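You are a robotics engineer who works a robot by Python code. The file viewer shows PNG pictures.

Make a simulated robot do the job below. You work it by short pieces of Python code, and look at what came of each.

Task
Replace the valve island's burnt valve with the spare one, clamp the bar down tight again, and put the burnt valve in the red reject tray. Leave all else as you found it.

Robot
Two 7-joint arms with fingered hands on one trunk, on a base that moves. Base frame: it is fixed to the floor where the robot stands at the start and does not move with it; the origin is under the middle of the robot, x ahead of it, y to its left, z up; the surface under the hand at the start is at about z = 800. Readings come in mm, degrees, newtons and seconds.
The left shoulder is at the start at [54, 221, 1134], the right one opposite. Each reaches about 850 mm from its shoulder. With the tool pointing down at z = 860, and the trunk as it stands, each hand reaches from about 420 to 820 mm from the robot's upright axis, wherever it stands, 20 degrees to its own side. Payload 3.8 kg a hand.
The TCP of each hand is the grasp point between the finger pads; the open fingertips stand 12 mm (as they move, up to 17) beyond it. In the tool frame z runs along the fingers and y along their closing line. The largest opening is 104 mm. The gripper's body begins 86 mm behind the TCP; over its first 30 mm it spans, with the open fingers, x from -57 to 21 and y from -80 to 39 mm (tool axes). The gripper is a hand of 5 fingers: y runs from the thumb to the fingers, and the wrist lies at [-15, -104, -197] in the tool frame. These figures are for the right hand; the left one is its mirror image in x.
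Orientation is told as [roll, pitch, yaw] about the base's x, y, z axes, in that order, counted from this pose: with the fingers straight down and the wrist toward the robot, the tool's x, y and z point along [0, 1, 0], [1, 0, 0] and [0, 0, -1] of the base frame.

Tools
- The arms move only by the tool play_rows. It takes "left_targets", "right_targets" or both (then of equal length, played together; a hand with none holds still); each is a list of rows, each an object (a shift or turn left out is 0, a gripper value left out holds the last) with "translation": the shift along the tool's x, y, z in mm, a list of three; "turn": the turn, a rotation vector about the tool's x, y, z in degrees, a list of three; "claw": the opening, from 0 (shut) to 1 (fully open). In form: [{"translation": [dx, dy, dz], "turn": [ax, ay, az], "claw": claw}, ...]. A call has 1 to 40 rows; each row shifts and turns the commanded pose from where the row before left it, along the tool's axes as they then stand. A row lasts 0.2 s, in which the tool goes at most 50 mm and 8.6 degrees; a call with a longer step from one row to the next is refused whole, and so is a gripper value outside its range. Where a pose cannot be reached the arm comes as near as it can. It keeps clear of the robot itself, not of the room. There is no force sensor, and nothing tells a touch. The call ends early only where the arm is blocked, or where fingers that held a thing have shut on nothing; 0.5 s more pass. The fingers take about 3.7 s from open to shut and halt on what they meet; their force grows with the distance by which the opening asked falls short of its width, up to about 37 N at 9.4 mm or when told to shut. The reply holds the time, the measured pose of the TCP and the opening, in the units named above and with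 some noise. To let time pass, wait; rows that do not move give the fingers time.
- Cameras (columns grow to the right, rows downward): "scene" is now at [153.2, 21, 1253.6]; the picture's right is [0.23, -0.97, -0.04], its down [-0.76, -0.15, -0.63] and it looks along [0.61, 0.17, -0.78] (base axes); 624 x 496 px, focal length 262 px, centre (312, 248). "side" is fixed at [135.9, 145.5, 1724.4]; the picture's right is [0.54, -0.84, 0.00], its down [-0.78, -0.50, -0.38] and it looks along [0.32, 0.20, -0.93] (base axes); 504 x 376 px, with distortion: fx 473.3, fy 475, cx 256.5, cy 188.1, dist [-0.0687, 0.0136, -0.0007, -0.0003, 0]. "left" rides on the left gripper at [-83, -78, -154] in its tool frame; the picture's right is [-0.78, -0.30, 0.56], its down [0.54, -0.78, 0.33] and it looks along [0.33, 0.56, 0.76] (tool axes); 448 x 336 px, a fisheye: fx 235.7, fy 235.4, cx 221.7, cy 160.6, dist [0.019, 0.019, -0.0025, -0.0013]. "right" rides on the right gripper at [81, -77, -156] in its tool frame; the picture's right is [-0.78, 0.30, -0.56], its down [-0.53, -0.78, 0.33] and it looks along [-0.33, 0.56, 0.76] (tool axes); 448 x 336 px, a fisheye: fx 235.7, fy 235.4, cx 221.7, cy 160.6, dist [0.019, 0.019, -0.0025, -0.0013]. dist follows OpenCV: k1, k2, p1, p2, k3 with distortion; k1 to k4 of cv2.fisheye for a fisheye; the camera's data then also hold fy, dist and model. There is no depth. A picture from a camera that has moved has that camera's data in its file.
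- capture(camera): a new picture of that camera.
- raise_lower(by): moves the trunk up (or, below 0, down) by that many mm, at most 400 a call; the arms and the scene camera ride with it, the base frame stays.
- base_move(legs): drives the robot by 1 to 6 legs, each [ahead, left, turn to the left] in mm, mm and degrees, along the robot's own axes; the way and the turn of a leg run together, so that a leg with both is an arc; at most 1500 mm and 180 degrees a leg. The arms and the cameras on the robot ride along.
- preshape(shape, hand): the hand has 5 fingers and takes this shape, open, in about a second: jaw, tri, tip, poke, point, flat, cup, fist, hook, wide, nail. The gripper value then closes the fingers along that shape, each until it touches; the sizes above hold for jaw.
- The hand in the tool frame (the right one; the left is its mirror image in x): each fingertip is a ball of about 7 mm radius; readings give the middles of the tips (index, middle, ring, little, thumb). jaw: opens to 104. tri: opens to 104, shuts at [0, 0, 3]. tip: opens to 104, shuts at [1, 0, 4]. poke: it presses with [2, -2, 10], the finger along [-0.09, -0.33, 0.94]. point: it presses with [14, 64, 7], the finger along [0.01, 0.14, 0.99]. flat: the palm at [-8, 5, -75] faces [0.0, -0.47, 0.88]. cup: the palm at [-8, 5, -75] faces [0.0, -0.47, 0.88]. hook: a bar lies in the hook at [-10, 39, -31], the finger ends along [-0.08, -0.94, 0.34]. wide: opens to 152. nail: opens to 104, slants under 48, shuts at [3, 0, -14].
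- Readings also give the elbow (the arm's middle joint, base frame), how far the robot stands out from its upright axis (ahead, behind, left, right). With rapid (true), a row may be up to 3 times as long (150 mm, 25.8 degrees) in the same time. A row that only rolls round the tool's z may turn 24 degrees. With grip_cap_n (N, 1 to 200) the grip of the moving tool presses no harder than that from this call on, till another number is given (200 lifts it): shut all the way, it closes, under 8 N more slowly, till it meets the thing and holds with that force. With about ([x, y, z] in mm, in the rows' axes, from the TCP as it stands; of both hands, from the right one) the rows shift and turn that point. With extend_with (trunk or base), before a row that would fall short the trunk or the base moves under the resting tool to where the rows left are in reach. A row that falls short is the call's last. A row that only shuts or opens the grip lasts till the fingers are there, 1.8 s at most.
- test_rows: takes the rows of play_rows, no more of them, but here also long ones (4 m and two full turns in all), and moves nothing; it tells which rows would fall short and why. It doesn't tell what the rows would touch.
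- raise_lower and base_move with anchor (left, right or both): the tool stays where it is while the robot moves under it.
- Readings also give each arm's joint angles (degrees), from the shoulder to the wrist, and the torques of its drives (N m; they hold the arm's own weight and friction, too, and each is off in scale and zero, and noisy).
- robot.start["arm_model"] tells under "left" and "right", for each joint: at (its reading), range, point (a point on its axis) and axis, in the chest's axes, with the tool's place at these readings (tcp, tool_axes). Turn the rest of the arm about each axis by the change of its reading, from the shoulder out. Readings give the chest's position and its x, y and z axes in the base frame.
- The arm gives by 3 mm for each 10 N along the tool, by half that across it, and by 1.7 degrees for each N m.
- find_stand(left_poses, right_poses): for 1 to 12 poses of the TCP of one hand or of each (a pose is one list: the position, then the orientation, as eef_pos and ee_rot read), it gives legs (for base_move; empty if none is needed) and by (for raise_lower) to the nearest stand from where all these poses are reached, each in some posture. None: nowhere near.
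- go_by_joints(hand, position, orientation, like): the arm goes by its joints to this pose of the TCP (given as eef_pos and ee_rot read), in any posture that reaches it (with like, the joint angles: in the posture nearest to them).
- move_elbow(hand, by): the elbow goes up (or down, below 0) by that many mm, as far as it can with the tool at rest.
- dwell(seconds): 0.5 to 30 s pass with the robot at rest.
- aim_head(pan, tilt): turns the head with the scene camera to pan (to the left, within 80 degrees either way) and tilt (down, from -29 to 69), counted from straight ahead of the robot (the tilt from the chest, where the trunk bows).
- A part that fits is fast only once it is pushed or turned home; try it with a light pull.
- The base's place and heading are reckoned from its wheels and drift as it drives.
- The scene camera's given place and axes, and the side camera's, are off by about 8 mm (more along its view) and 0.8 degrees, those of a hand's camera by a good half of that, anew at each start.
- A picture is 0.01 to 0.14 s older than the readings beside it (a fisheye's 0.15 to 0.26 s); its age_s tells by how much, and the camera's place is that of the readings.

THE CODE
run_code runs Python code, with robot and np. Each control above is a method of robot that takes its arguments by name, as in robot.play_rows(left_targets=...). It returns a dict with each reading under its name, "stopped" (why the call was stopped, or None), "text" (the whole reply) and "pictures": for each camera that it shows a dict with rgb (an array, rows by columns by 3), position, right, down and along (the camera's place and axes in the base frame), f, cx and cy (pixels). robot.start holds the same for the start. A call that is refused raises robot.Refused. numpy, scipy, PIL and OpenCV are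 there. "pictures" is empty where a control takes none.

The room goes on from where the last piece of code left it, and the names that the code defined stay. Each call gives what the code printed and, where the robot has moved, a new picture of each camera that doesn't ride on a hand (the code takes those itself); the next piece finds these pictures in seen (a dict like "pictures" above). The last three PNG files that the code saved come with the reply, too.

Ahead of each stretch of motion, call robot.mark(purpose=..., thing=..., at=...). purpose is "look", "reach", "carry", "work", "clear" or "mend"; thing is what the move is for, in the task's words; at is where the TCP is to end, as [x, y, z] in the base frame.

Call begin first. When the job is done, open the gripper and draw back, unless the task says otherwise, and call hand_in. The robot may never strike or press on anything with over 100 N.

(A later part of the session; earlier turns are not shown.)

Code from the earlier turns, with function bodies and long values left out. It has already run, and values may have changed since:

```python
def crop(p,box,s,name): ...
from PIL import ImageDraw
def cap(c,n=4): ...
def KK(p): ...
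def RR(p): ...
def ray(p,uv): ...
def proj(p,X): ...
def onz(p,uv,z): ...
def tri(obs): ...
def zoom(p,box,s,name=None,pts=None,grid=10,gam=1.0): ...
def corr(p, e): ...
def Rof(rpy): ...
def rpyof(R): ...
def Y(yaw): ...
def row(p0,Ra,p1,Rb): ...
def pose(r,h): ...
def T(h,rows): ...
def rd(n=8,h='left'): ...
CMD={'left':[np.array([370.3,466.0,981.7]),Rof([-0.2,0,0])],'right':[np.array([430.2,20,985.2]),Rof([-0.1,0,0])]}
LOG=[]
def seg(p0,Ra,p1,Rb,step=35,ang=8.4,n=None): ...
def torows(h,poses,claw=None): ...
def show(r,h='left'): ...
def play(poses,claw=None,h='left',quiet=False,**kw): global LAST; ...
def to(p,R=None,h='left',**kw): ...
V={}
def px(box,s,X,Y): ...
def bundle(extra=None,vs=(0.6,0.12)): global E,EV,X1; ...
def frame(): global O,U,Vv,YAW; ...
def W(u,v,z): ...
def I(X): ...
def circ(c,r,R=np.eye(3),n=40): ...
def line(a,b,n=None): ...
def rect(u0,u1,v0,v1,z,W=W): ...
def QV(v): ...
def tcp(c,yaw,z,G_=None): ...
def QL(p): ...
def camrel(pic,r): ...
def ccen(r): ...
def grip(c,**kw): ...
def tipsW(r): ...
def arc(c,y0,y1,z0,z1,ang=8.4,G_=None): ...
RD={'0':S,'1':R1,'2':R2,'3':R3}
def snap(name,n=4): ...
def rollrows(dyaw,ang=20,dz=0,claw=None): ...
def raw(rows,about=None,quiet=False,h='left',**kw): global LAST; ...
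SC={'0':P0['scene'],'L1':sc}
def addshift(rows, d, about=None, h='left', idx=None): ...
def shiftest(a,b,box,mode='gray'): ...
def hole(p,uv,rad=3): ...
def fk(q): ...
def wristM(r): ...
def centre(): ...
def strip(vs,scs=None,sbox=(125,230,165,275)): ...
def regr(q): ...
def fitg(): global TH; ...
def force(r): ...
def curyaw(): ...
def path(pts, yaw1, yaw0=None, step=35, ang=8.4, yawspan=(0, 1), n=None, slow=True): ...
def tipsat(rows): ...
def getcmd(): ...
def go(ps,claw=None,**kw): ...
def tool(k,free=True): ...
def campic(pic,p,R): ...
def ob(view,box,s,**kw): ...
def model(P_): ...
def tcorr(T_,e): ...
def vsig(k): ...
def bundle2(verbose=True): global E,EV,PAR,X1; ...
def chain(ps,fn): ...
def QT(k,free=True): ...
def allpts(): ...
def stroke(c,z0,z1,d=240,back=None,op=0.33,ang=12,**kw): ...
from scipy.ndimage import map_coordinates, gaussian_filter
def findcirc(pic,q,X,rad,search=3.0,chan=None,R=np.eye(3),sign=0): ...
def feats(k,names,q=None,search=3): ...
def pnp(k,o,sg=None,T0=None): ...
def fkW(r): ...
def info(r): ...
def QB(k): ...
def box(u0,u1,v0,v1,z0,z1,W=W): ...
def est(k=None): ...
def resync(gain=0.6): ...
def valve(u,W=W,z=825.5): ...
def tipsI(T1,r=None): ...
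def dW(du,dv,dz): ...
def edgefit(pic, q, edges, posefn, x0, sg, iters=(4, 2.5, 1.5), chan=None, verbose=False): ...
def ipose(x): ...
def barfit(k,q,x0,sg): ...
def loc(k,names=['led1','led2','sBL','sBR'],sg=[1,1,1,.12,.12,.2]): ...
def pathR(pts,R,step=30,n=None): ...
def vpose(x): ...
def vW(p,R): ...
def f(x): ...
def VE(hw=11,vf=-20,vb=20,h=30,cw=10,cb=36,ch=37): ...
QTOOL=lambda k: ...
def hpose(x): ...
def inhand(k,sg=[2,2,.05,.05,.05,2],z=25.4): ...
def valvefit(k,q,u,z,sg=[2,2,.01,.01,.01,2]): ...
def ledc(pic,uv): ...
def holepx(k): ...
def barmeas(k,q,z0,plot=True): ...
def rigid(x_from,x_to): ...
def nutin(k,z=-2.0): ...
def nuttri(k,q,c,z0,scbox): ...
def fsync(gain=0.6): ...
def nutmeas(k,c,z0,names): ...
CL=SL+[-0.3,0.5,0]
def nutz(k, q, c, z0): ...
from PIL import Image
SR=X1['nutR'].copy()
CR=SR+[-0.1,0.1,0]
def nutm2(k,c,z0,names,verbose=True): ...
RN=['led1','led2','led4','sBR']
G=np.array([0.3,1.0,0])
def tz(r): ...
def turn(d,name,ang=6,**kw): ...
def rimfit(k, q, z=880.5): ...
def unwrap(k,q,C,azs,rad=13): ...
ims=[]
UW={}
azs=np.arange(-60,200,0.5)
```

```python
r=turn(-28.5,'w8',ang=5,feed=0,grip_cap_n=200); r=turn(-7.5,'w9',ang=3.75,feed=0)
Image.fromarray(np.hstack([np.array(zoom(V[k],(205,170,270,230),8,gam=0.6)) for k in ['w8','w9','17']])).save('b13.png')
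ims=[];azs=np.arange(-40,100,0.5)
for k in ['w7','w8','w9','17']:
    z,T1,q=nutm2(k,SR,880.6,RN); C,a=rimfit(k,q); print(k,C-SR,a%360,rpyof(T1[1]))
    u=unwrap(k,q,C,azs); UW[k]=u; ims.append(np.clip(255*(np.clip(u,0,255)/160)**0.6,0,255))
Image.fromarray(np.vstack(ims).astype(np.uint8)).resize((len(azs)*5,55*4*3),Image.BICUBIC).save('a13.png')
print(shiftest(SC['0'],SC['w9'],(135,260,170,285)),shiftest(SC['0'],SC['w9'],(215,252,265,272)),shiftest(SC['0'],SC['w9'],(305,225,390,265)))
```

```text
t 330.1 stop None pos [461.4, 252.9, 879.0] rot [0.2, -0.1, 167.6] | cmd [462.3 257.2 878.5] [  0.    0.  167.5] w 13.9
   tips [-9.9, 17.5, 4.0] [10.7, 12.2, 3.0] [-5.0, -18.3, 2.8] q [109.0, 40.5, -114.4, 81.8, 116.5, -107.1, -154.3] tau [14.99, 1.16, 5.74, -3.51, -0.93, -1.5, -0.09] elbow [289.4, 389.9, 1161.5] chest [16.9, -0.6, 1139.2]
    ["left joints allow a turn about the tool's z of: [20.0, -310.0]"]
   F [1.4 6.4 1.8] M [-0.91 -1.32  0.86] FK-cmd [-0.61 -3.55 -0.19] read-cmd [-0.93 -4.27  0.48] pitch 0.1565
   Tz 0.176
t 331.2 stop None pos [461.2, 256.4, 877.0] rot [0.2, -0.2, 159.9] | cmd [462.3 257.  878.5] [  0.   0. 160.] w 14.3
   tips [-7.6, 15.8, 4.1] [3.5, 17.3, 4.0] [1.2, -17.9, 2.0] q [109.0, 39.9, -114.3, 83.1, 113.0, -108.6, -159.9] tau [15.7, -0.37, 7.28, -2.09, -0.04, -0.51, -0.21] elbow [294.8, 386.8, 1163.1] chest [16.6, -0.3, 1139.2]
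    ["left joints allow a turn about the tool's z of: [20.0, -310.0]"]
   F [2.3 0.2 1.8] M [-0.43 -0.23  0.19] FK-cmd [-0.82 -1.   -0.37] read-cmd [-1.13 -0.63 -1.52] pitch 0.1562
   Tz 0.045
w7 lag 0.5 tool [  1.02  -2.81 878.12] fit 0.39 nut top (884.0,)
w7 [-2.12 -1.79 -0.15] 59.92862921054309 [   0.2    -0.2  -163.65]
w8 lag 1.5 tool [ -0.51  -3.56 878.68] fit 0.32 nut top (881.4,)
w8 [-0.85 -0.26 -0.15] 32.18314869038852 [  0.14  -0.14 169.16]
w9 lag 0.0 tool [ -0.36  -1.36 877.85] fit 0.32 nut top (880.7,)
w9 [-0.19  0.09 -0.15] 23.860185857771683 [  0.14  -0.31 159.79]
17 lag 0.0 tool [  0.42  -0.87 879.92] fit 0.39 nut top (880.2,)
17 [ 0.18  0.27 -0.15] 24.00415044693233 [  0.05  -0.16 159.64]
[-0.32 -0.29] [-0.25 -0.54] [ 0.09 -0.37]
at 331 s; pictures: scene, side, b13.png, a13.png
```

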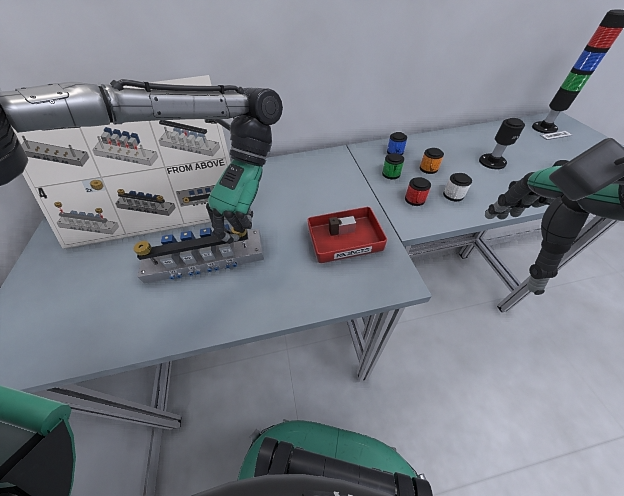

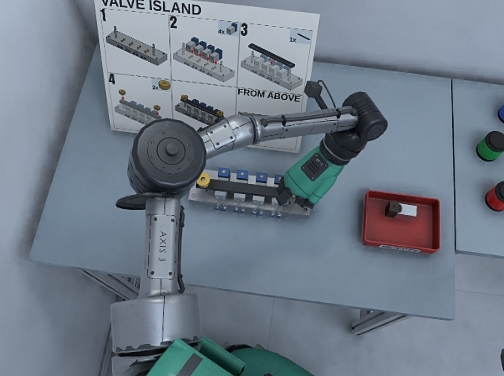

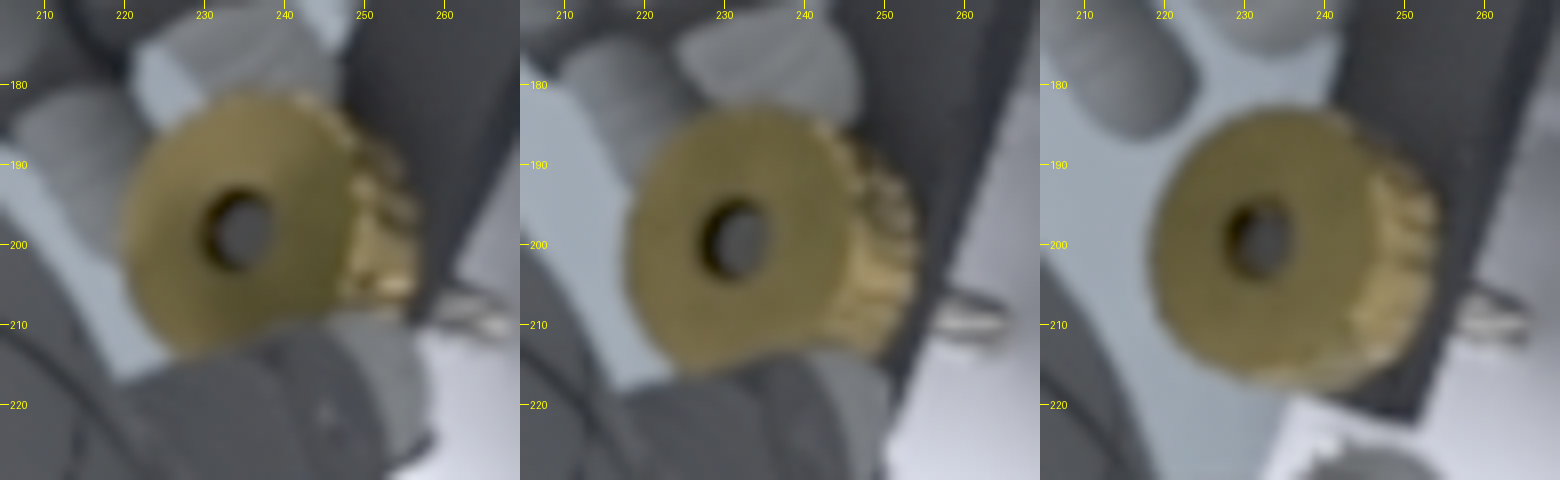

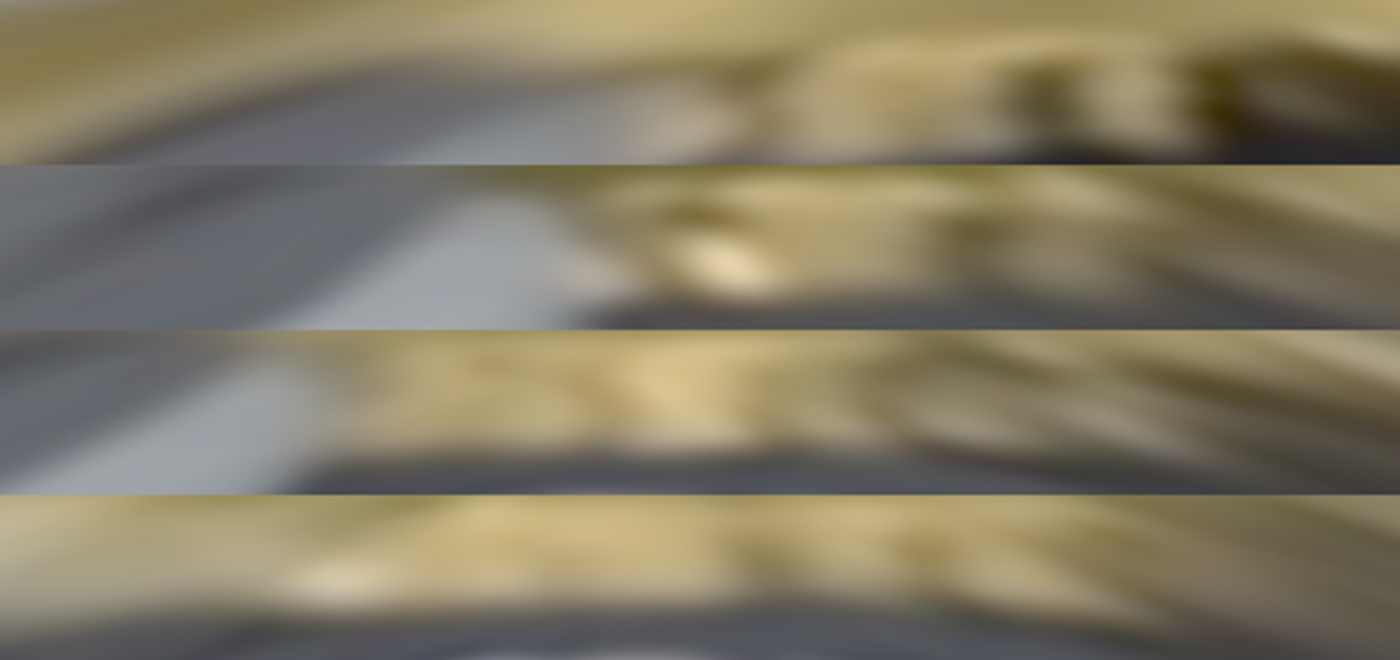

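```python
def boreprof(k,names,c):
    z,T1,q=nutm2(k,c,880.6,names); C,a=rimfit(k,q); d=np.array([np.cos(np.radians(a)),np.sin(np.radians(a)),0]); n=np.array([-d[1],d[0],0])
    s=np.arange(-16,16.01,0.1); P=(C+s[:,None,None]*d+np.linspace(-1.2,1.2,7)[None,:,None]*n).reshape(-1,3); uv=proj(q,P)
    return s,np.stack([map_coordinates(V[k]['rgb'][...,i].astype(float),uv.T[::-1],order=3).reshape(len(s),-1).mean(1) for i in range(3)],-1)
im=Image.new('RGB',(1300,700),'white'); dr=ImageDraw.Draw(im)
for k,col in [('17','black'),('w4','green'),('w5','orange'),('w8','blue'),('w9','red')]:
    s,p=boreprof(k,RN,SR); R_=p[:,0]; B_=p[:,2]
    m=(s>-7)&(s<-2); e1=s[m][np.gradient(R_)[m].argmin()]; m=(s>-3.5)&(s<2.5); e2=s[m][np.gradient(B_)[m].argmax()]
    print(k,'bore edge',e1.round(2),'stud edge',e2.round(2),'gap',(e2-e1).round(2))
    dr.line([(650+40*a,690-b*4) for a,b in zip(s,R_)],fill=col,width=1); dr.line([(650+40*a,690-b*4) for a,b in zip(s,B_)],fill=col,width=3)
im.save('a14.png')
```

```text
17 lag 0.0 tool [  0.42  -0.87 879.92] fit 0.39 nut top (880.2,)
17 bore edge -4.9 stud edge -2.3 gap 2.6
w4 lag 4.0 tool [  0.73  -0.36 877.66] fit 0.41 nut top (881.75,)
w4 bore edge -4.5 stud edge -0.5 gap 4.0
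w5 lag 6.5 tool [  0.41   0.03 877.32] fit 1.21 nut top (881.15,)
w5 bore edge -3.7 stud edge -1.5 gap 2.2
w8 lag 1.5 tool [ -0.51  -3.56 878.68] fit 0.32 nut top (881.4,)
w8 bore edge -3.8 stud edge -1.3 gap 2.5
w9 lag 0.0 tool [ -0.36  -1.36 877.85] fit 0.32 nut top (880.7,)
w9 bore edge -4.3 stud edge -2.0 gap 2.3
at 331 s; pictures: a14.png
```

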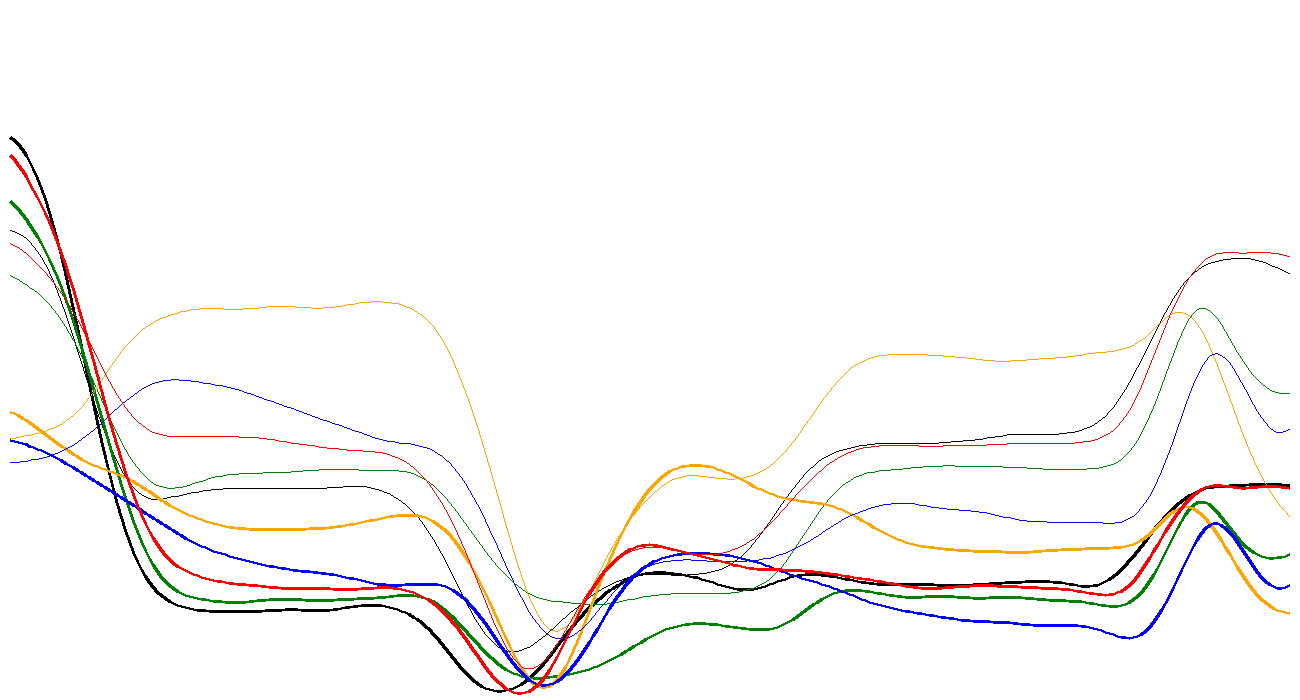

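```python
fsync()
G=np.array([0.3,1.1,0])
p0=CMD['left'][0].copy()
ps=[(p0,CMD['left'][1]),(p0+[0,0,9],Y(-200))]
ps=chain(ps,lambda:path([p0+[0,2,26],W(50,0,912),W(-50,0,912),tcp(CL+dW(3,0,0),-45,903),tcp(CL,-45,890),tcp(CL,-45,878.8)],-45,yaw0=-200,step=30,yawspan=(0,0.93)))
for p,R in ps: print(I(p).round(0),rpyof(R).round(0))
robot.mark(purpose='reach',thing='left clamp nut',at=[float(x) for x in tcp(CL,-45,878.8)])
r=go(ps,0.37)
snap('x1'); SC['x1']=cap('scene',4); print(est()[0])
Image.fromarray(V['x1']['rgb']).resize((896,672)).save('a15.png')
Image.fromarray(np.hstack([np.array(zoom(V[k],(205,170,275,235),8,gam=0.6)) for k in ['2','x1']])).save('b15.png')
Image.fromarray(np.hstack([np.array(zoom(SC[k],(215,210,260,255),12,gam=0.7)) for k in ['0','x1']])).save('c15.png')
```

```text
fsync [-0.48 -0.83 -0.07]
[ 93.   1. 878.] [  0.   0. 160.]
[ 93.   1. 887.] [  0.   0. 160.]
[ 92.   1. 893.] [  0.   0. 168.]
[ 92.   1. 899.] [  0.   0. 177.]
[ 91.   1. 904.] [   0.    0. -175.]
[ 88.   2. 907.] [   0.    0. -167.]
[ 78.   1. 909.] [   0.    0. -158.]
[ 63.   1. 911.] [   0.    0. -150.]
[ 47.  -0. 912.] [   0.    0. -142.]
[ 31.  -0. 912.] [   0.    0. -133.]
[ 14.  -0. 912.] [   0.    0. -125.]
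[ -4.  -0. 912.] [   0.    0. -117.]
[-22.   0. 912.] [   0.    0. -108.]
[-39.   0. 912.] [   0.    0. -100.]
[-55.  -0. 912.] [  0.   0. -92.]
[-72.  -0. 910.] [  0.   0. -83.]
[-84.  -1. 907.] [  0.   0. -75.]
[-90.  -1. 903.] [  0.   0. -67.]
[-93.  -1. 896.] [  0.   0. -58.]
[-93.  -1. 889.] [  0.   0. -50.]
[-93.  -1. 883.] [  0.   0. -45.]
[-93.  -1. 879.] [  0.   0. -45.]
t 336.9 stop None pos [383.3, 426.6, 877.3] rot [0.1, -0.1, -45.3] | cmd [383.5 425.3 878.8] [  0.   0. -45.] w 39.5
   tips [-9.2, 26.5, 3.8] [8.8, 26.3, 3.6] [0.2, -27.1, 2.5] q [115.8, 109.1, -112.6, 112.1, 109.8, -59.3, -49.4] tau [2.69, -3.87, 7.69, 0.53, 0.52, 0.66, -0.1] elbow [-8.8, 504.4, 1099.7] chest [15.8, 1.0, 1140.2]
    ["left joints allow a turn about the tool's z of: [150.0, -180.0]"]
   F [ 1.1 -0.8 -1.5] M [-0.77  0.11 -0.2 ] FK-cmd [-0.99  1.07  0.2 ] read-cmd [-0.21  1.27 -1.5 ] pitch 0.1557
[382.92 426.01 878.41]
at 337 s; pictures: scene, side, a15.png, b15.png, c15.png
```

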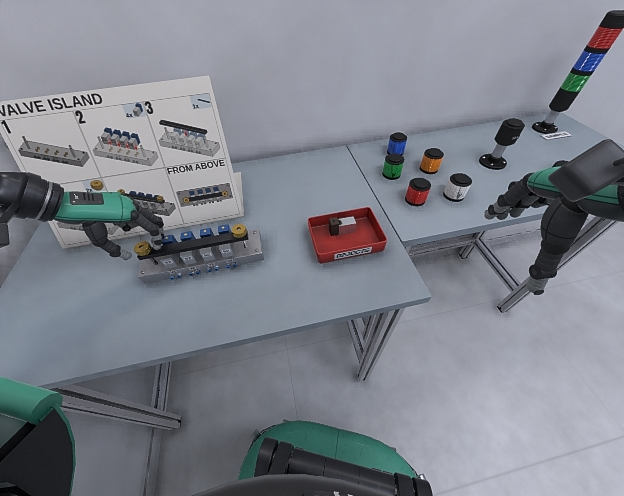

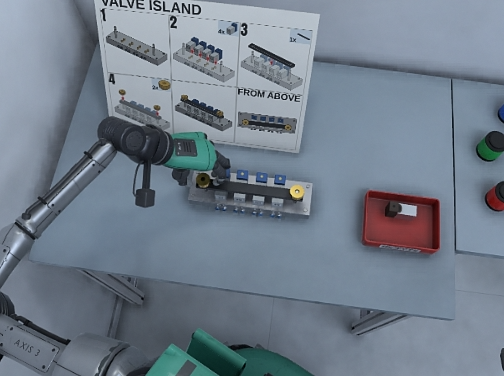

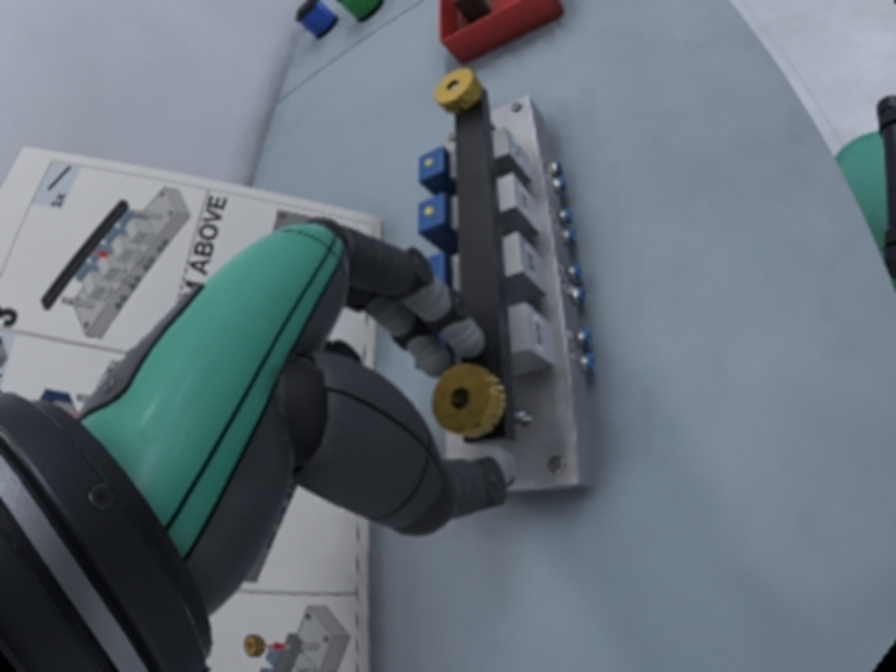

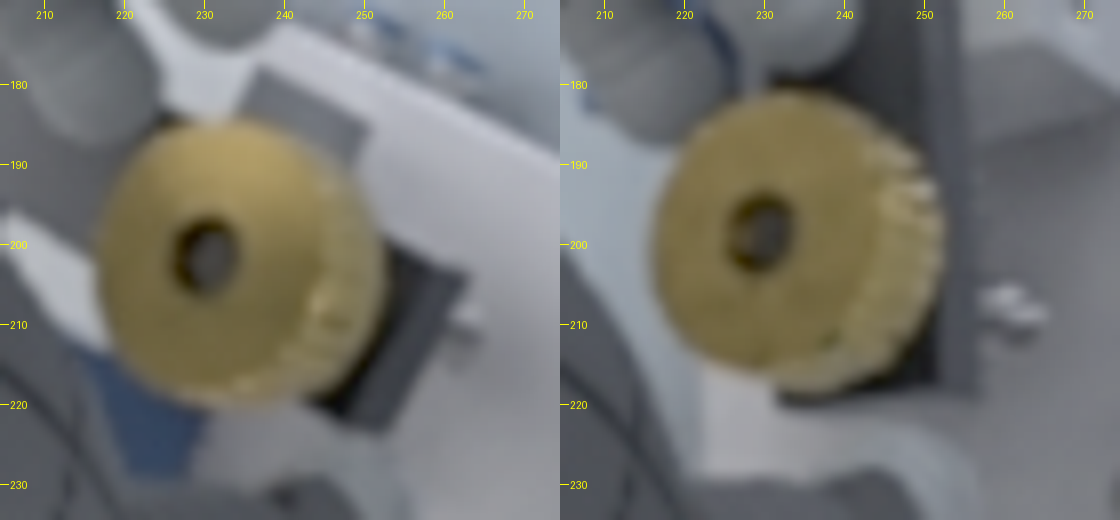

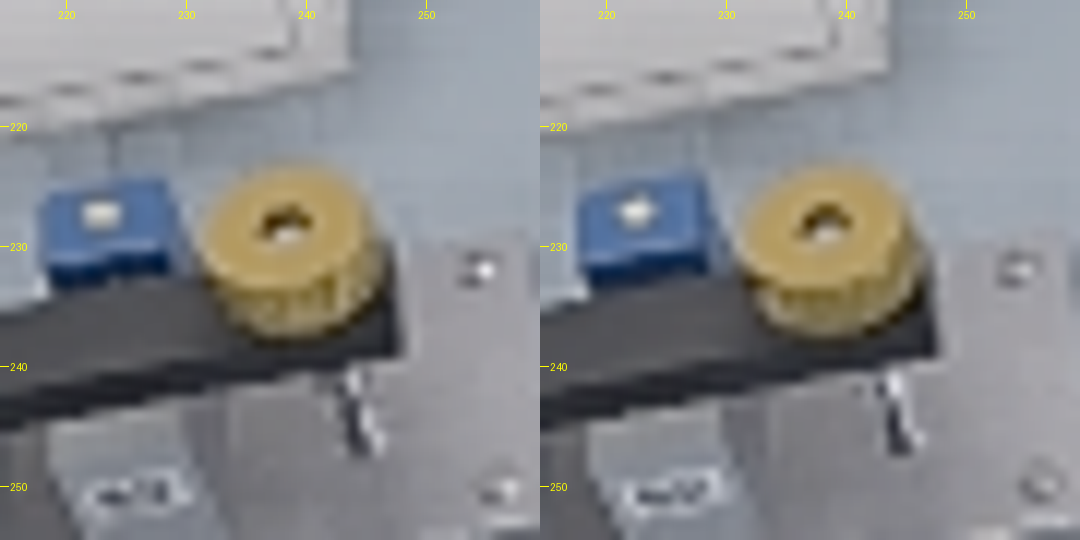

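```python
robot.mark(purpose='work',thing='left clamp nut',at=[384.5,424.8,878.5])
resync(0.6)
rows=addshift([{'claw':0.0}],np.array([CL[0],CL[1],878.6])-centre()) if False else [{'claw':0.0}]
rr=addshift(rollrows(-55,6.2),np.array([CL[0],CL[1],878.4])-centre())
r=raw(rows+rr+[{'turn':[0,0,0]}],about=G,grip_cap_n=34); info(r); print(tz(r))
snap('x2',6); SC['x2']=cap('scene',4)
Image.fromarray(np.hstack([np.array(zoom(V[k],(205,170,270,230),8,gam=0.6)) for k in ['3','x1','x2']])).save('b16.png')
```

```text
resync [-0.59  0.68 -0.39] [-0.02 -0.11 -0.29]
t 340.5 stop None pos [382.8, 426.8, 878.7] rot [0.0, 0.1, -100.4] | cmd [384.4 425.9 878.4] [   0.     0.  -100.2] w 17.4
   tips [-6.8, 17.3, 4.2] [12.8, 17.0, 3.5] [-0.7, -15.6, 1.9] q [113.4, 88.2, -114.1, 91.2, 126.8, -86.8, -101.8] tau [7.49, -4.72, 8.5, -0.34, 1.51, 0.44, -0.32] elbow [90.8, 509.9, 1132.1] chest [14.4, 1.0, 1141.0]
    ["left joints allow a turn about the tool's z of: [90.0, -240.0]"]
   F [ 2.7 -3.   0.4] M [-1.32  0.65 -0.34] FK-cmd [-2.07  0.95  1.69] read-cmd [-1.6  0.9  0.3] pitch 0.155
0.05
at 341 s; pictures: scene, side, b16.png
```

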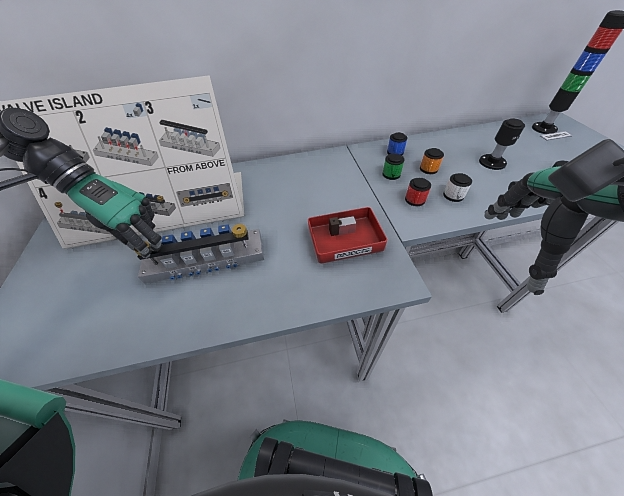

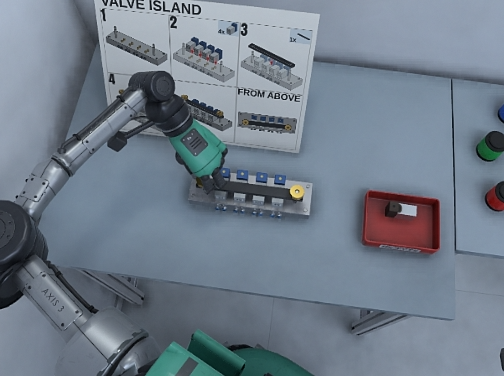

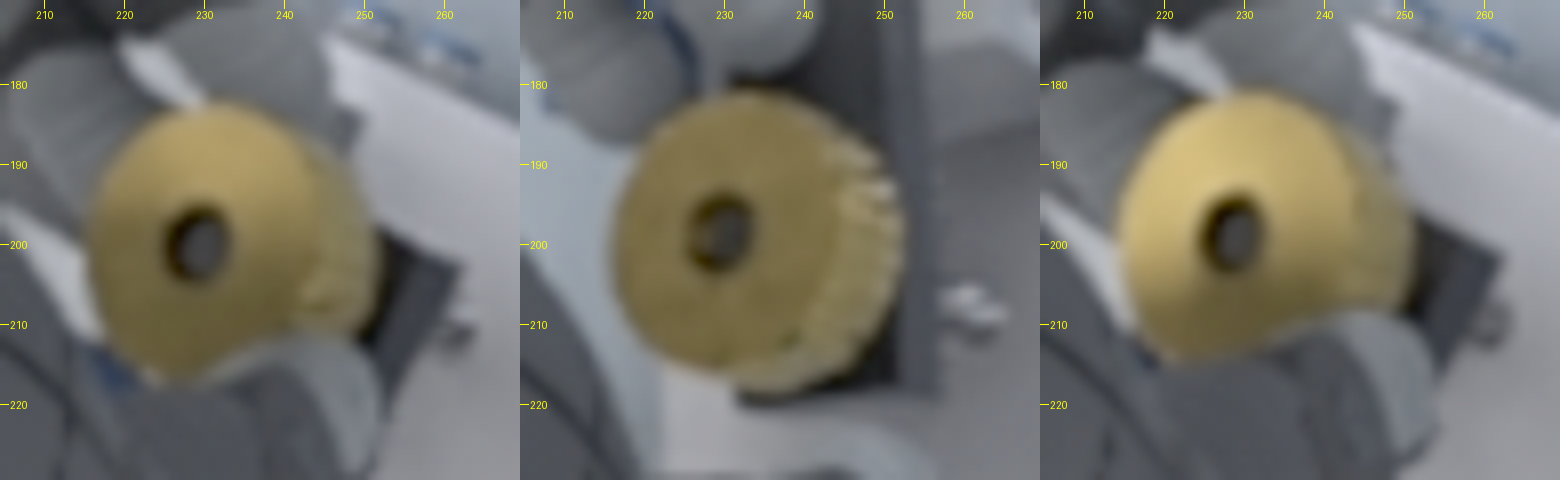

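```python
r=turn(-35,'x3',ang=5,feed=0,grip_cap_n=200)
Image.fromarray(np.hstack([np.array(zoom(V[k],(205,170,270,230),8,gam=0.6)) for k in ['3','x2','x3']])).save('b17.png')
Image.fromarray(np.hstack([np.array(zoom(SC[k],(125,230,165,275),12,gam=0.7)) for k in ['0','x2','x3']])).save('c17.png')
print(shiftest(SC['0'],SC['x3'],(135,264,170,285)),shiftest(SC['0'],SC['x3'],(215,252,265,272)),shiftest(SC['0'],SC['x3'],(305,225,390,265)))
```

```text
t 342.6 stop None pos [381.7, 429.1, 878.0] rot [-0.5, -0.3, -135.2] | cmd [385.1 425.7 878.4] [   0.     0.  -135.2] w 16.9
   tips [-8.8, 12.6, 3.5] [14.9, 14.8, 3.5] [2.3, -15.5, 1.4] q [114.2, 76.7, -118.2, 84.9, 123.4, -101.2, -128.6] tau [10.39, -6.18, 9.25, 0.76, 2.8, 1.25, -0.57] elbow [146.4, 499.2, 1146.7] chest [13.8, 1.0, 1141.4]
    ["left joints allow a turn about the tool's z of: [60.0, -270.0]"]
   F [  5.9 -10.3  -0.5] M [-1.33  2.35 -1.31] FK-cmd [-4.19  3.43  0.45] read-cmd [-3.37  3.35 -0.4 ] pitch 0.1543
   Tz -0.019
[0.51 0.27] [0.45 0.  ] [0.48 0.28]
at 343 s; pictures: scene, side, b17.png, c17.png
```

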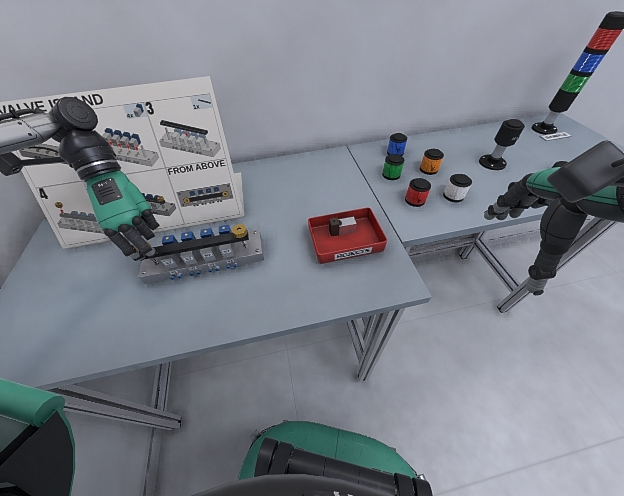

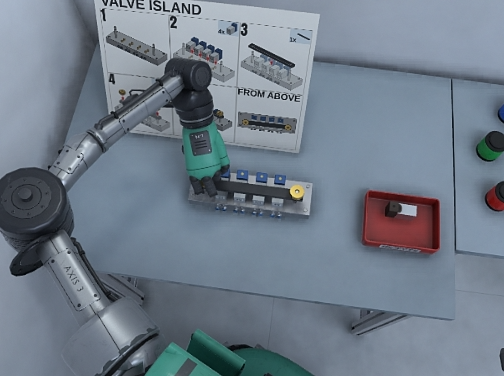

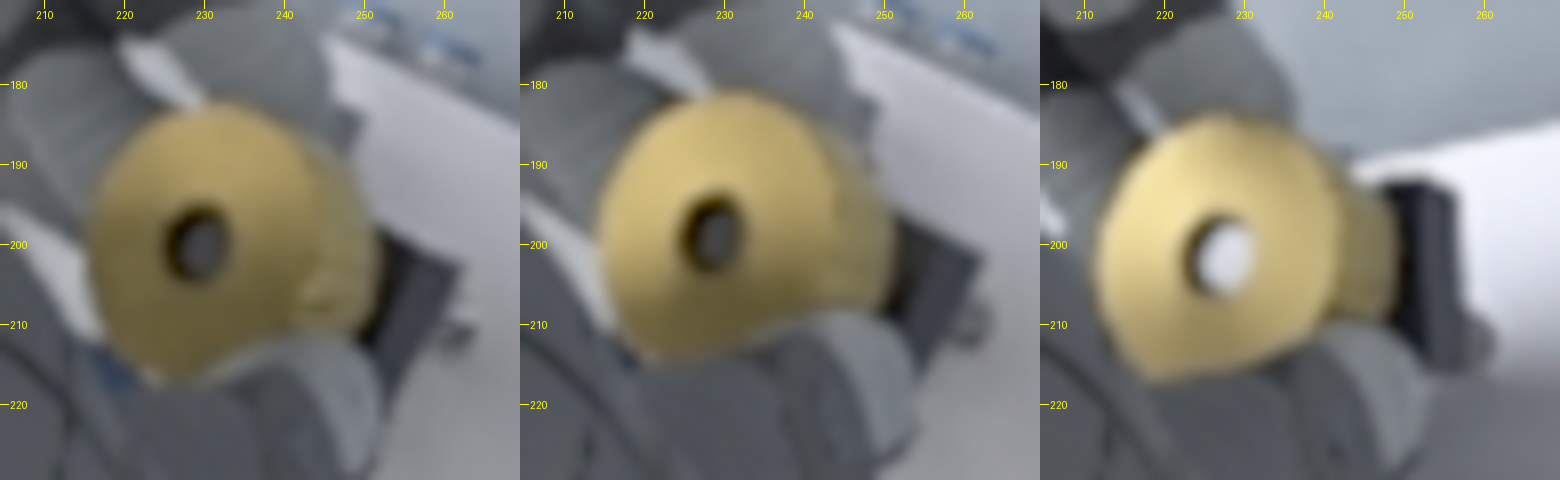

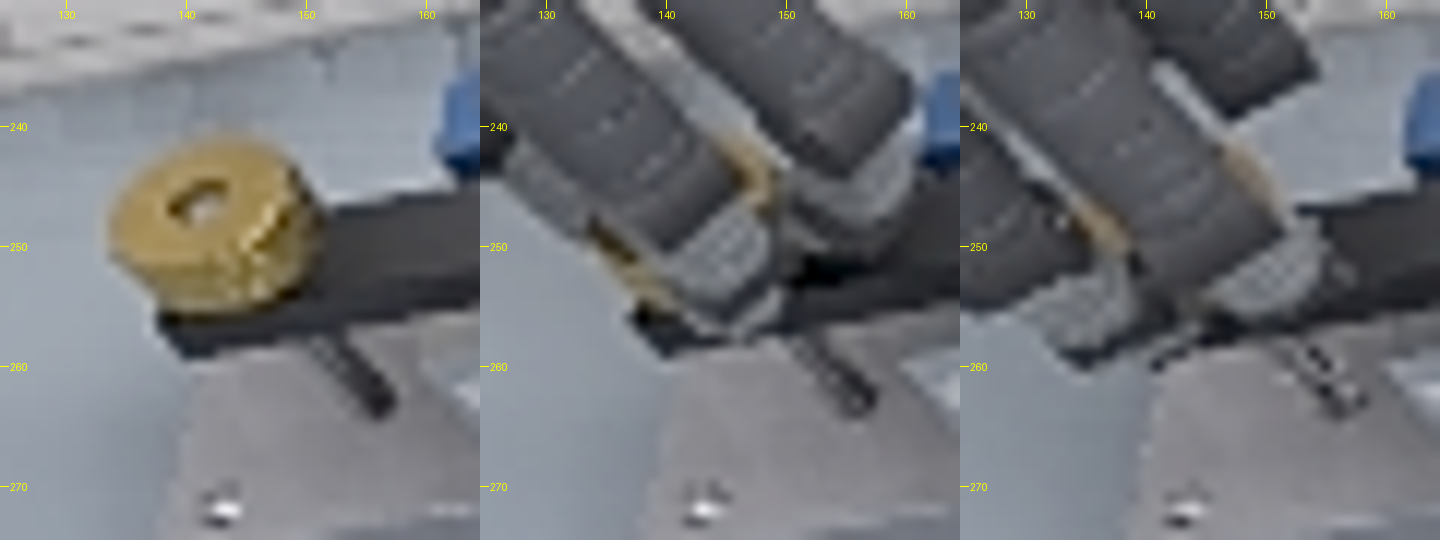

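```python
a=robot.capture(camera='left'); print([k for k in a]); 
for i in range(4):
    a=robot.capture(camera='left'); print(a.get('t'),a.get('left_joint torques'),a.get('left_fingertips'))
for p,R,r_ in LOG:
    if r_.get('left_shape')=='tri' and 870<p[2]<892:
        tp=r_['left_fingertips']; m=wristM(r_)[0]
        print(r_['t'],'L' if p[1]>340 else 'R',round(p[2],1),round(rpyof(R)[2]),'w',r_['left_grip_width'],'x',tp[0][0],tp[1][0],tp[4][0],'M',m,'Tz',tz(r_),'q6',r_['left_joint angles'][5])
```

```text
['stopped', 'text', 'taken', 'pictures']
None None None
None None None
None None None
None None None
5.1 L 879.0 -100 w 39.6 x -8.8 9.0 0.2 M [-0.69 -0.07  0.02] Tz -0.022 q6 -99.7
6.6 L 879.0 -100 w 18.0 x -9.6 8.6 -0.5 M [-1.37 -0.02 -0.04] Tz 0.005 q6 -99.7
12.7 L 880.2 120 w 17.2 x -9.5 8.6 0.9 M [-1.74  0.68 -0.48] Tz -0.038 q6 -115.0
17.0 L 880.2 -130 w 37.4 x -7.3 9.0 -0.3 M [-0.66 -0.09  0.02] Tz -0.033 q6 -101.1
22.7 L 881.2 110 w 18.7 x -7.4 11.0 0.1 M [-1.98  0.9  -0.54] Tz 0.033 q6 -113.0
32.2 L 883.7 110 w 16.8 x -10.2 9.7 2.2 M [-1.7   1.41 -0.9 ] Tz -0.079 q6 -114.0
41.7 L 885.5 110 w 17.8 x -8.1 9.9 1.2 M [-2.43  0.39 -0.35] Tz -0.018 q6 -114.7
51.5 L 886.8 100 w 15.3 x -11.5 7.1 -1.4 M [-2.37 -0.04 -0.17] Tz -0.065 q6 -111.9
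61.5 L 887.3 100 w 17.9 x -9.6 8.3 -0.1 M [-1.38  0.6  -0.41] Tz -0.046 q6 -112.2
62.3 L 891.3 100 w 17.7 x -9.1 8.9 0.7 M [-1.44  0.21 -0.12] Tz 0.046 q6 -112.7
75.3 R 879.0 160 w 40.9 x -9.0 8.7 1.1 M [-0.61 -0.04 -0.03] Tz -0.059 q6 -109.6
81.8 R 880.3 100 w 19.1 x -7.6 8.5 0.4 M [-1.22 -0.63  0.27] Tz -0.019 q6 -108.2
92.1 R 881.5 100 w 17.5 x -7.8 9.0 2.5 M [-0.47 -0.65  0.32] Tz -0.034 q6 -108.2
102.5 R 882.7 100 w 19.8 x -8.8 8.9 1.9 M [-1.3  -0.34  0.17] Tz 0.036 q6 -107.9
113.4 R 884.0 100 w 21.3 x -8.4 8.9 0.6 M [-1.42  0.11 -0.08] Tz 0.03 q6 -107.9
124.4 R 887.0 100 w 19.1 x -8.4 8.8 0.6 M [-0.69 -0.32  0.21] Tz 0.035 q6 -108.4
127.7 R 884.0 -30 w 36.6 x -8.7 8.5 -0.3 M [-0.9  -0.02  0.03] Tz 0.032 q6 -43.5
130.7 R 887.5 40 w 19.6 x -7.7 8.9 0.9 M [-0.3   0.05  0.02] Tz 0.019 q6 -87.0
140.3 L 878.0 -155 w 28.9 x -8.4 8.6 0.3 M [-0.66  0.01 -0.06] Tz -0.055 q6 -102.3
148.0 L 890.5 -155 w 29.2 x -8.8 8.9 -0.4 M [-0.88 -0.01 -0.02] Tz -0.009 q6 -103.8
222.2 L 883.0 90 w 21.6 x -8.0 9.4 0.1 M [-0.02 -0.27  0.18] Tz -0.016 q6 -105.8
227.0 L 881.3 -170 w 21.3 x -9.4 8.1 -1.3 M [-0.05  0.67 -0.28] Tz 0.024 q6 -109.0
236.6 L 881.3 -170 w 20.6 x -8.3 8.4 0.5 M [-0.22  1.04 -0.51] Tz 0.004 q6 -109.0
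246.3 L 881.5 -170 w 18.8 x -8.1 10.2 -0.9 M [-0.26 -0.64  0.36] Tz -0.015 q6 -109.4
255.9 L 880.1 -170 w 21.5 x -8.7 8.7 -1.2 M [-0.59 -0.66  0.38] Tz 0.028 q6 -109.0
265.4 L 878.9 -170 w 21.2 x -9.0 8.6 1.4 M [-0.63 -0.73  0.43] Tz 0.035 q6 -109.0
279.3 R 883.0 100 w 19.8 x -8.7 8.5 -0.4 M [-0.63 -0.15  0.04] Tz -0.047 q6 -106.7
284.9 R 881.8 160 w 20.9 x -8.8 8.8 -0.4 M [ 0.38  0.31 -0.02] Tz 0.06 q6 -107.7
295.2 R 882.0 160 w 21.9 x -8.6 8.5 -0.8 M [-1.08 -0.46  0.27] Tz 0.056 q6 -106.9
305.6 R 881.0 160 w 21.4 x -7.6 9.8 0.6 M [-0.96  0.03 -0.02] Tz 0.013 q6 -108.2
315.9 R 879.8 160 w 21.4 x -9.1 8.3 0.6 M [-1.14  0.53 -0.28] Tz 0.038 q6 -107.6
325.7 R 878.7 -120 w 14.2 x -12.8 8.6 -0.6 M [-1.67 -0.37  0.14] Tz 0.02 q6 -80.3
327.2 R 878.6 -142 w 15.1 x -8.5 8.6 0.5 M [-0.97 -0.37  0.13] Tz -0.046 q6 -92.1
328.5 R 878.5 -164 w 14.1 x -12.8 7.8 0.4 M [-1.14 -1.21  0.68] Tz 0.069 q6 -100.6
330.1 R 878.5 167 w 13.9 x -9.9 10.7 -5.0 M [-0.91 -1.32  0.86] Tz 0.176 q6 -107.1
331.2 R 878.5 160 w 14.3 x -7.6 3.5 1.2 M [-0.43 -0.23  0.19] Tz 0.045 q6 -108.6
336.9 L 878.8 -45 w 39.5 x -9.2 8.8 0.2 M [-0.77  0.11 -0.2 ] Tz -0.143 q6 -59.3
340.5 L 878.4 -100 w 17.4 x -6.8 12.8 -0.7 M [-1.32  0.65 -0.34] Tz 0.05 q6 -86.8
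342.6 L 878.4 -135 w 16.9 x -8.8 14.9 2.3 M [-1.33  2.35 -1.31] Tz -0.019 q6 -101.2
at 343 s; pictures: none, as the robot has not moved
```

```python
rows=[{'claw':0.33}]+rollrows(90,18)+[{'turn':[0,0,0]}]
r=raw(rows,about=G); info(r); print(tz(r))
snap('x4',6); SC['x4']=cap('scene',4); print(nutin('x4'),nutin('x1'),est()[0])
Image.fromarray(np.hstack([np.array(zoom(V[k],(205,170,270,230),12,gam=0.6)) for k in ['x1','x4']])).save('b18.png')
```

```text
t 346.0 stop None pos [381.3, 425.2, 878.4] rot [0.3, -0.3, -45.2] | cmd [383.5 425.3 878.4] [  0.   -0.  -45.2] w 33.1
   tips [-9.0, 23.9, 4.4] [7.3, 23.8, 3.9] [0.1, -24.8, 3.1] q [116.9, 109.2, -113.6, 112.1, 109.4, -59.2, -49.3] tau [2.82, -3.4, 7.63, 0.25, 0.48, 0.61, -0.2] elbow [-7.5, 506.8, 1102.0] chest [14.5, -0.5, 1140.2]
    ["left joints allow a turn about the tool's z of: [150.0, -180.0]"]
   F [ 0.6 -0.1 -1.2] M [-0.75  0.13 -0.1 ] FK-cmd [-0.96 -0.6   0.3 ] read-cmd [-2.21 -0.13  0.  ] pitch 0.1548
-0.025
(array([230.36, 198.84]), array([-0.04,  1.59, -2.  ])) (array([229.56, 198.74]), array([ 0.57,  2.02, -2.  ])) [382.9  424.6  878.36]
at 346 s; pictures: scene, side, b18.png
```

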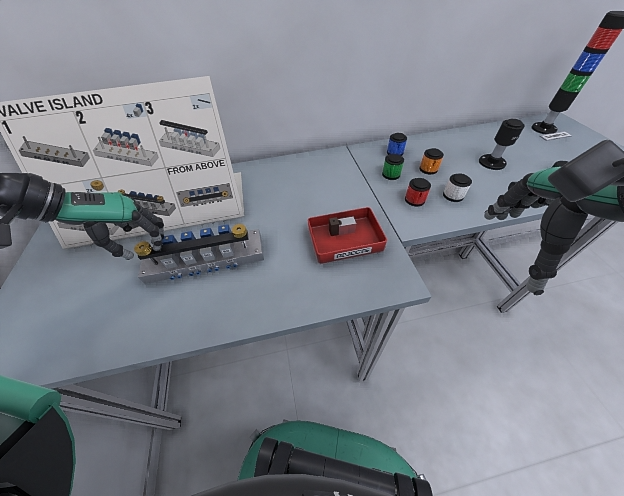

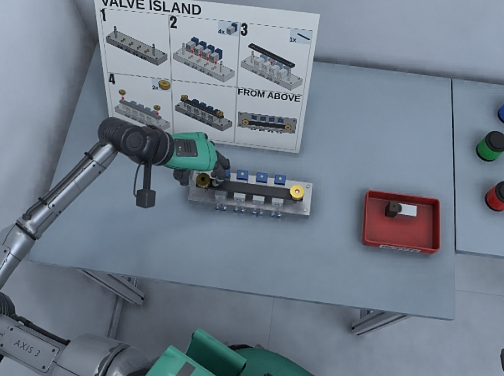

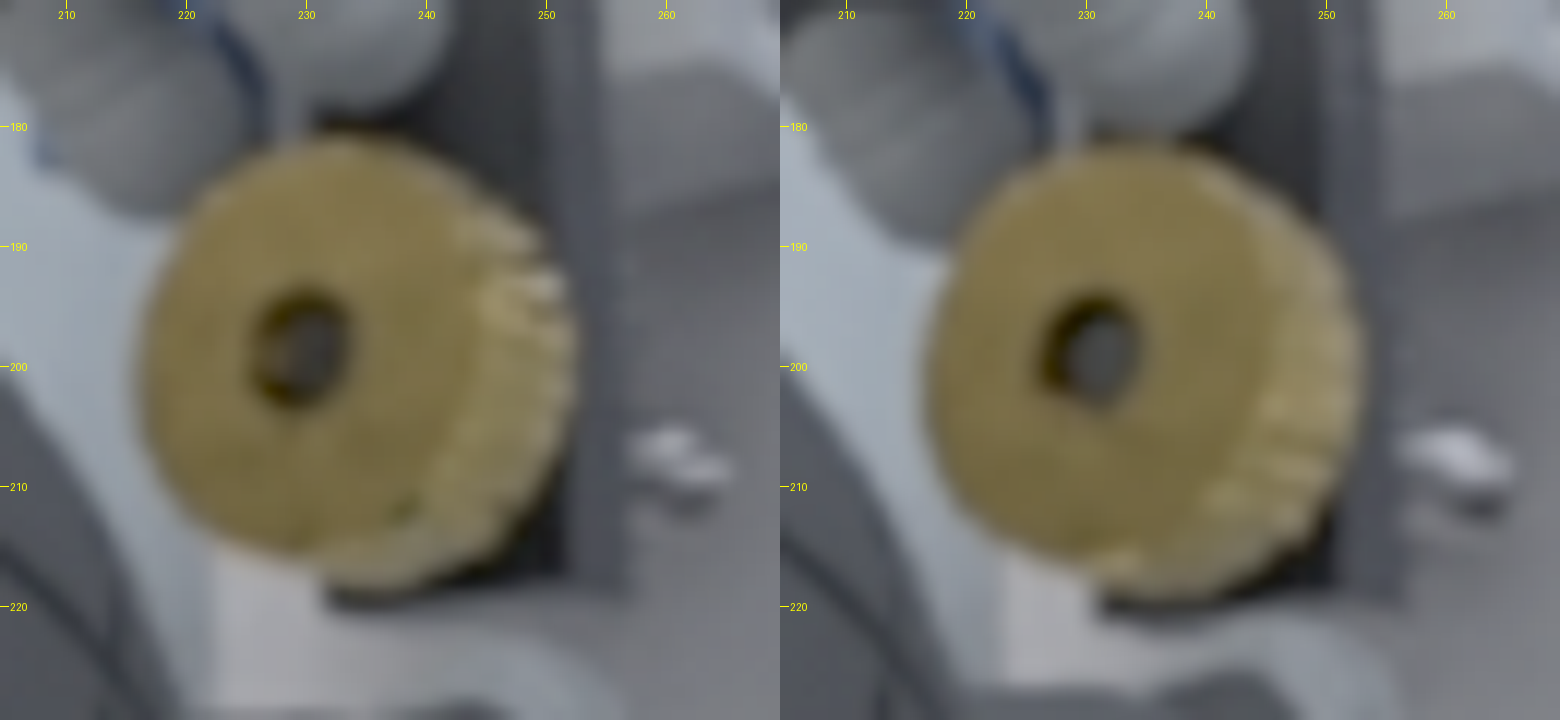

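```python
print('nut',shiftest(V['x1'],V['x4'],(213,178,254,222),'y'),'bar',shiftest(V['x1'],V['x4'],(250,150,262,200)),'end',shiftest(V['x1'],V['x4'],(246,212,262,223)))
resync(0.7)
rows=addshift([{'claw':0.33}],np.array([CL[0],CL[1],878.2])-centre())+[{'claw':0.0}]+rollrows(-20,5)+[{'turn':[0,0,0]}]
r=raw(rows,about=G,grip_cap_n=22); info(r); print('   Tz',tz(r)); snap('x5',6); SC['x5']=cap('scene',4)
r=turn(-20,'x6',ang=5,feed=0)
Image.fromarray(np.hstack([np.array(zoom(V[k],(200,165,265,230),8,gam=0.6)) for k in ['x4','x5','x6']])).save('b19.png')
```

```text
nut [0.67 0.42] bar [0.02 0.18] end [0.8  0.65]
resync [-0.61 -0.73 -0.04] [-0.03 -0.35 -0.02]
t 348.1 stop None pos [384.8, 426.7, 877.7] rot [0.2, -0.3, -64.7] | cmd [383.3 425.1 878.4] [  0.1  -0.1 -65.2] w 19.5
   tips [-8.3, 16.4, 3.7] [9.2, 15.7, 3.9] [-3.3, -17.5, 2.8] q [117.4, 102.3, -115.0, 103.7, 119.6, -68.6, -70.7] tau [3.24, -3.89, 6.93, 0.26, 0.78, -0.31, -0.26] elbow [21.7, 513.3, 1110.7] chest [16.0, 0.8, 1139.7]
    ["left joints allow a turn about the tool's z of: [130.0, -200.0]"]
   F [-2.3 -1.  -1.4] M [-0.63 -0.4   0.38] FK-cmd [ 0.72  1.37 -0.61] read-cmd [ 1.46  1.58 -0.67] pitch 0.1558
   Tz 0.161
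t 349.8 stop None pos [383.5, 425.4, 877.4] rot [-0.3, -0.2, -85.0] | cmd [383.7 425.3 878.4] [  0.2  -0.  -85.2] w 18.0
   tips [-8.3, 16.4, 3.7] [8.7, 17.4, 3.3] [1.3, -16.1, 3.3] q [116.0, 93.9, -115.6, 95.7, 125.6, -79.2, -89.3] tau [6.1, -4.11, 7.97, -0.71, 0.74, -0.3, -0.21] elbow [66.7, 514.5, 1124.3] chest [15.5, 0.7, 1139.7]
    ["left joints allow a turn about the tool's z of: [110.0, -220.0]"]
   F [-1.3  0.7  1.2] M [-0.67 -0.24  0.19] FK-cmd [-0.41  0.84 -0.71] read-cmd [-0.18  0.08 -0.97] pitch 0.1554
   Tz 0.064
at 350 s; pictures: scene, side, b19.png
```

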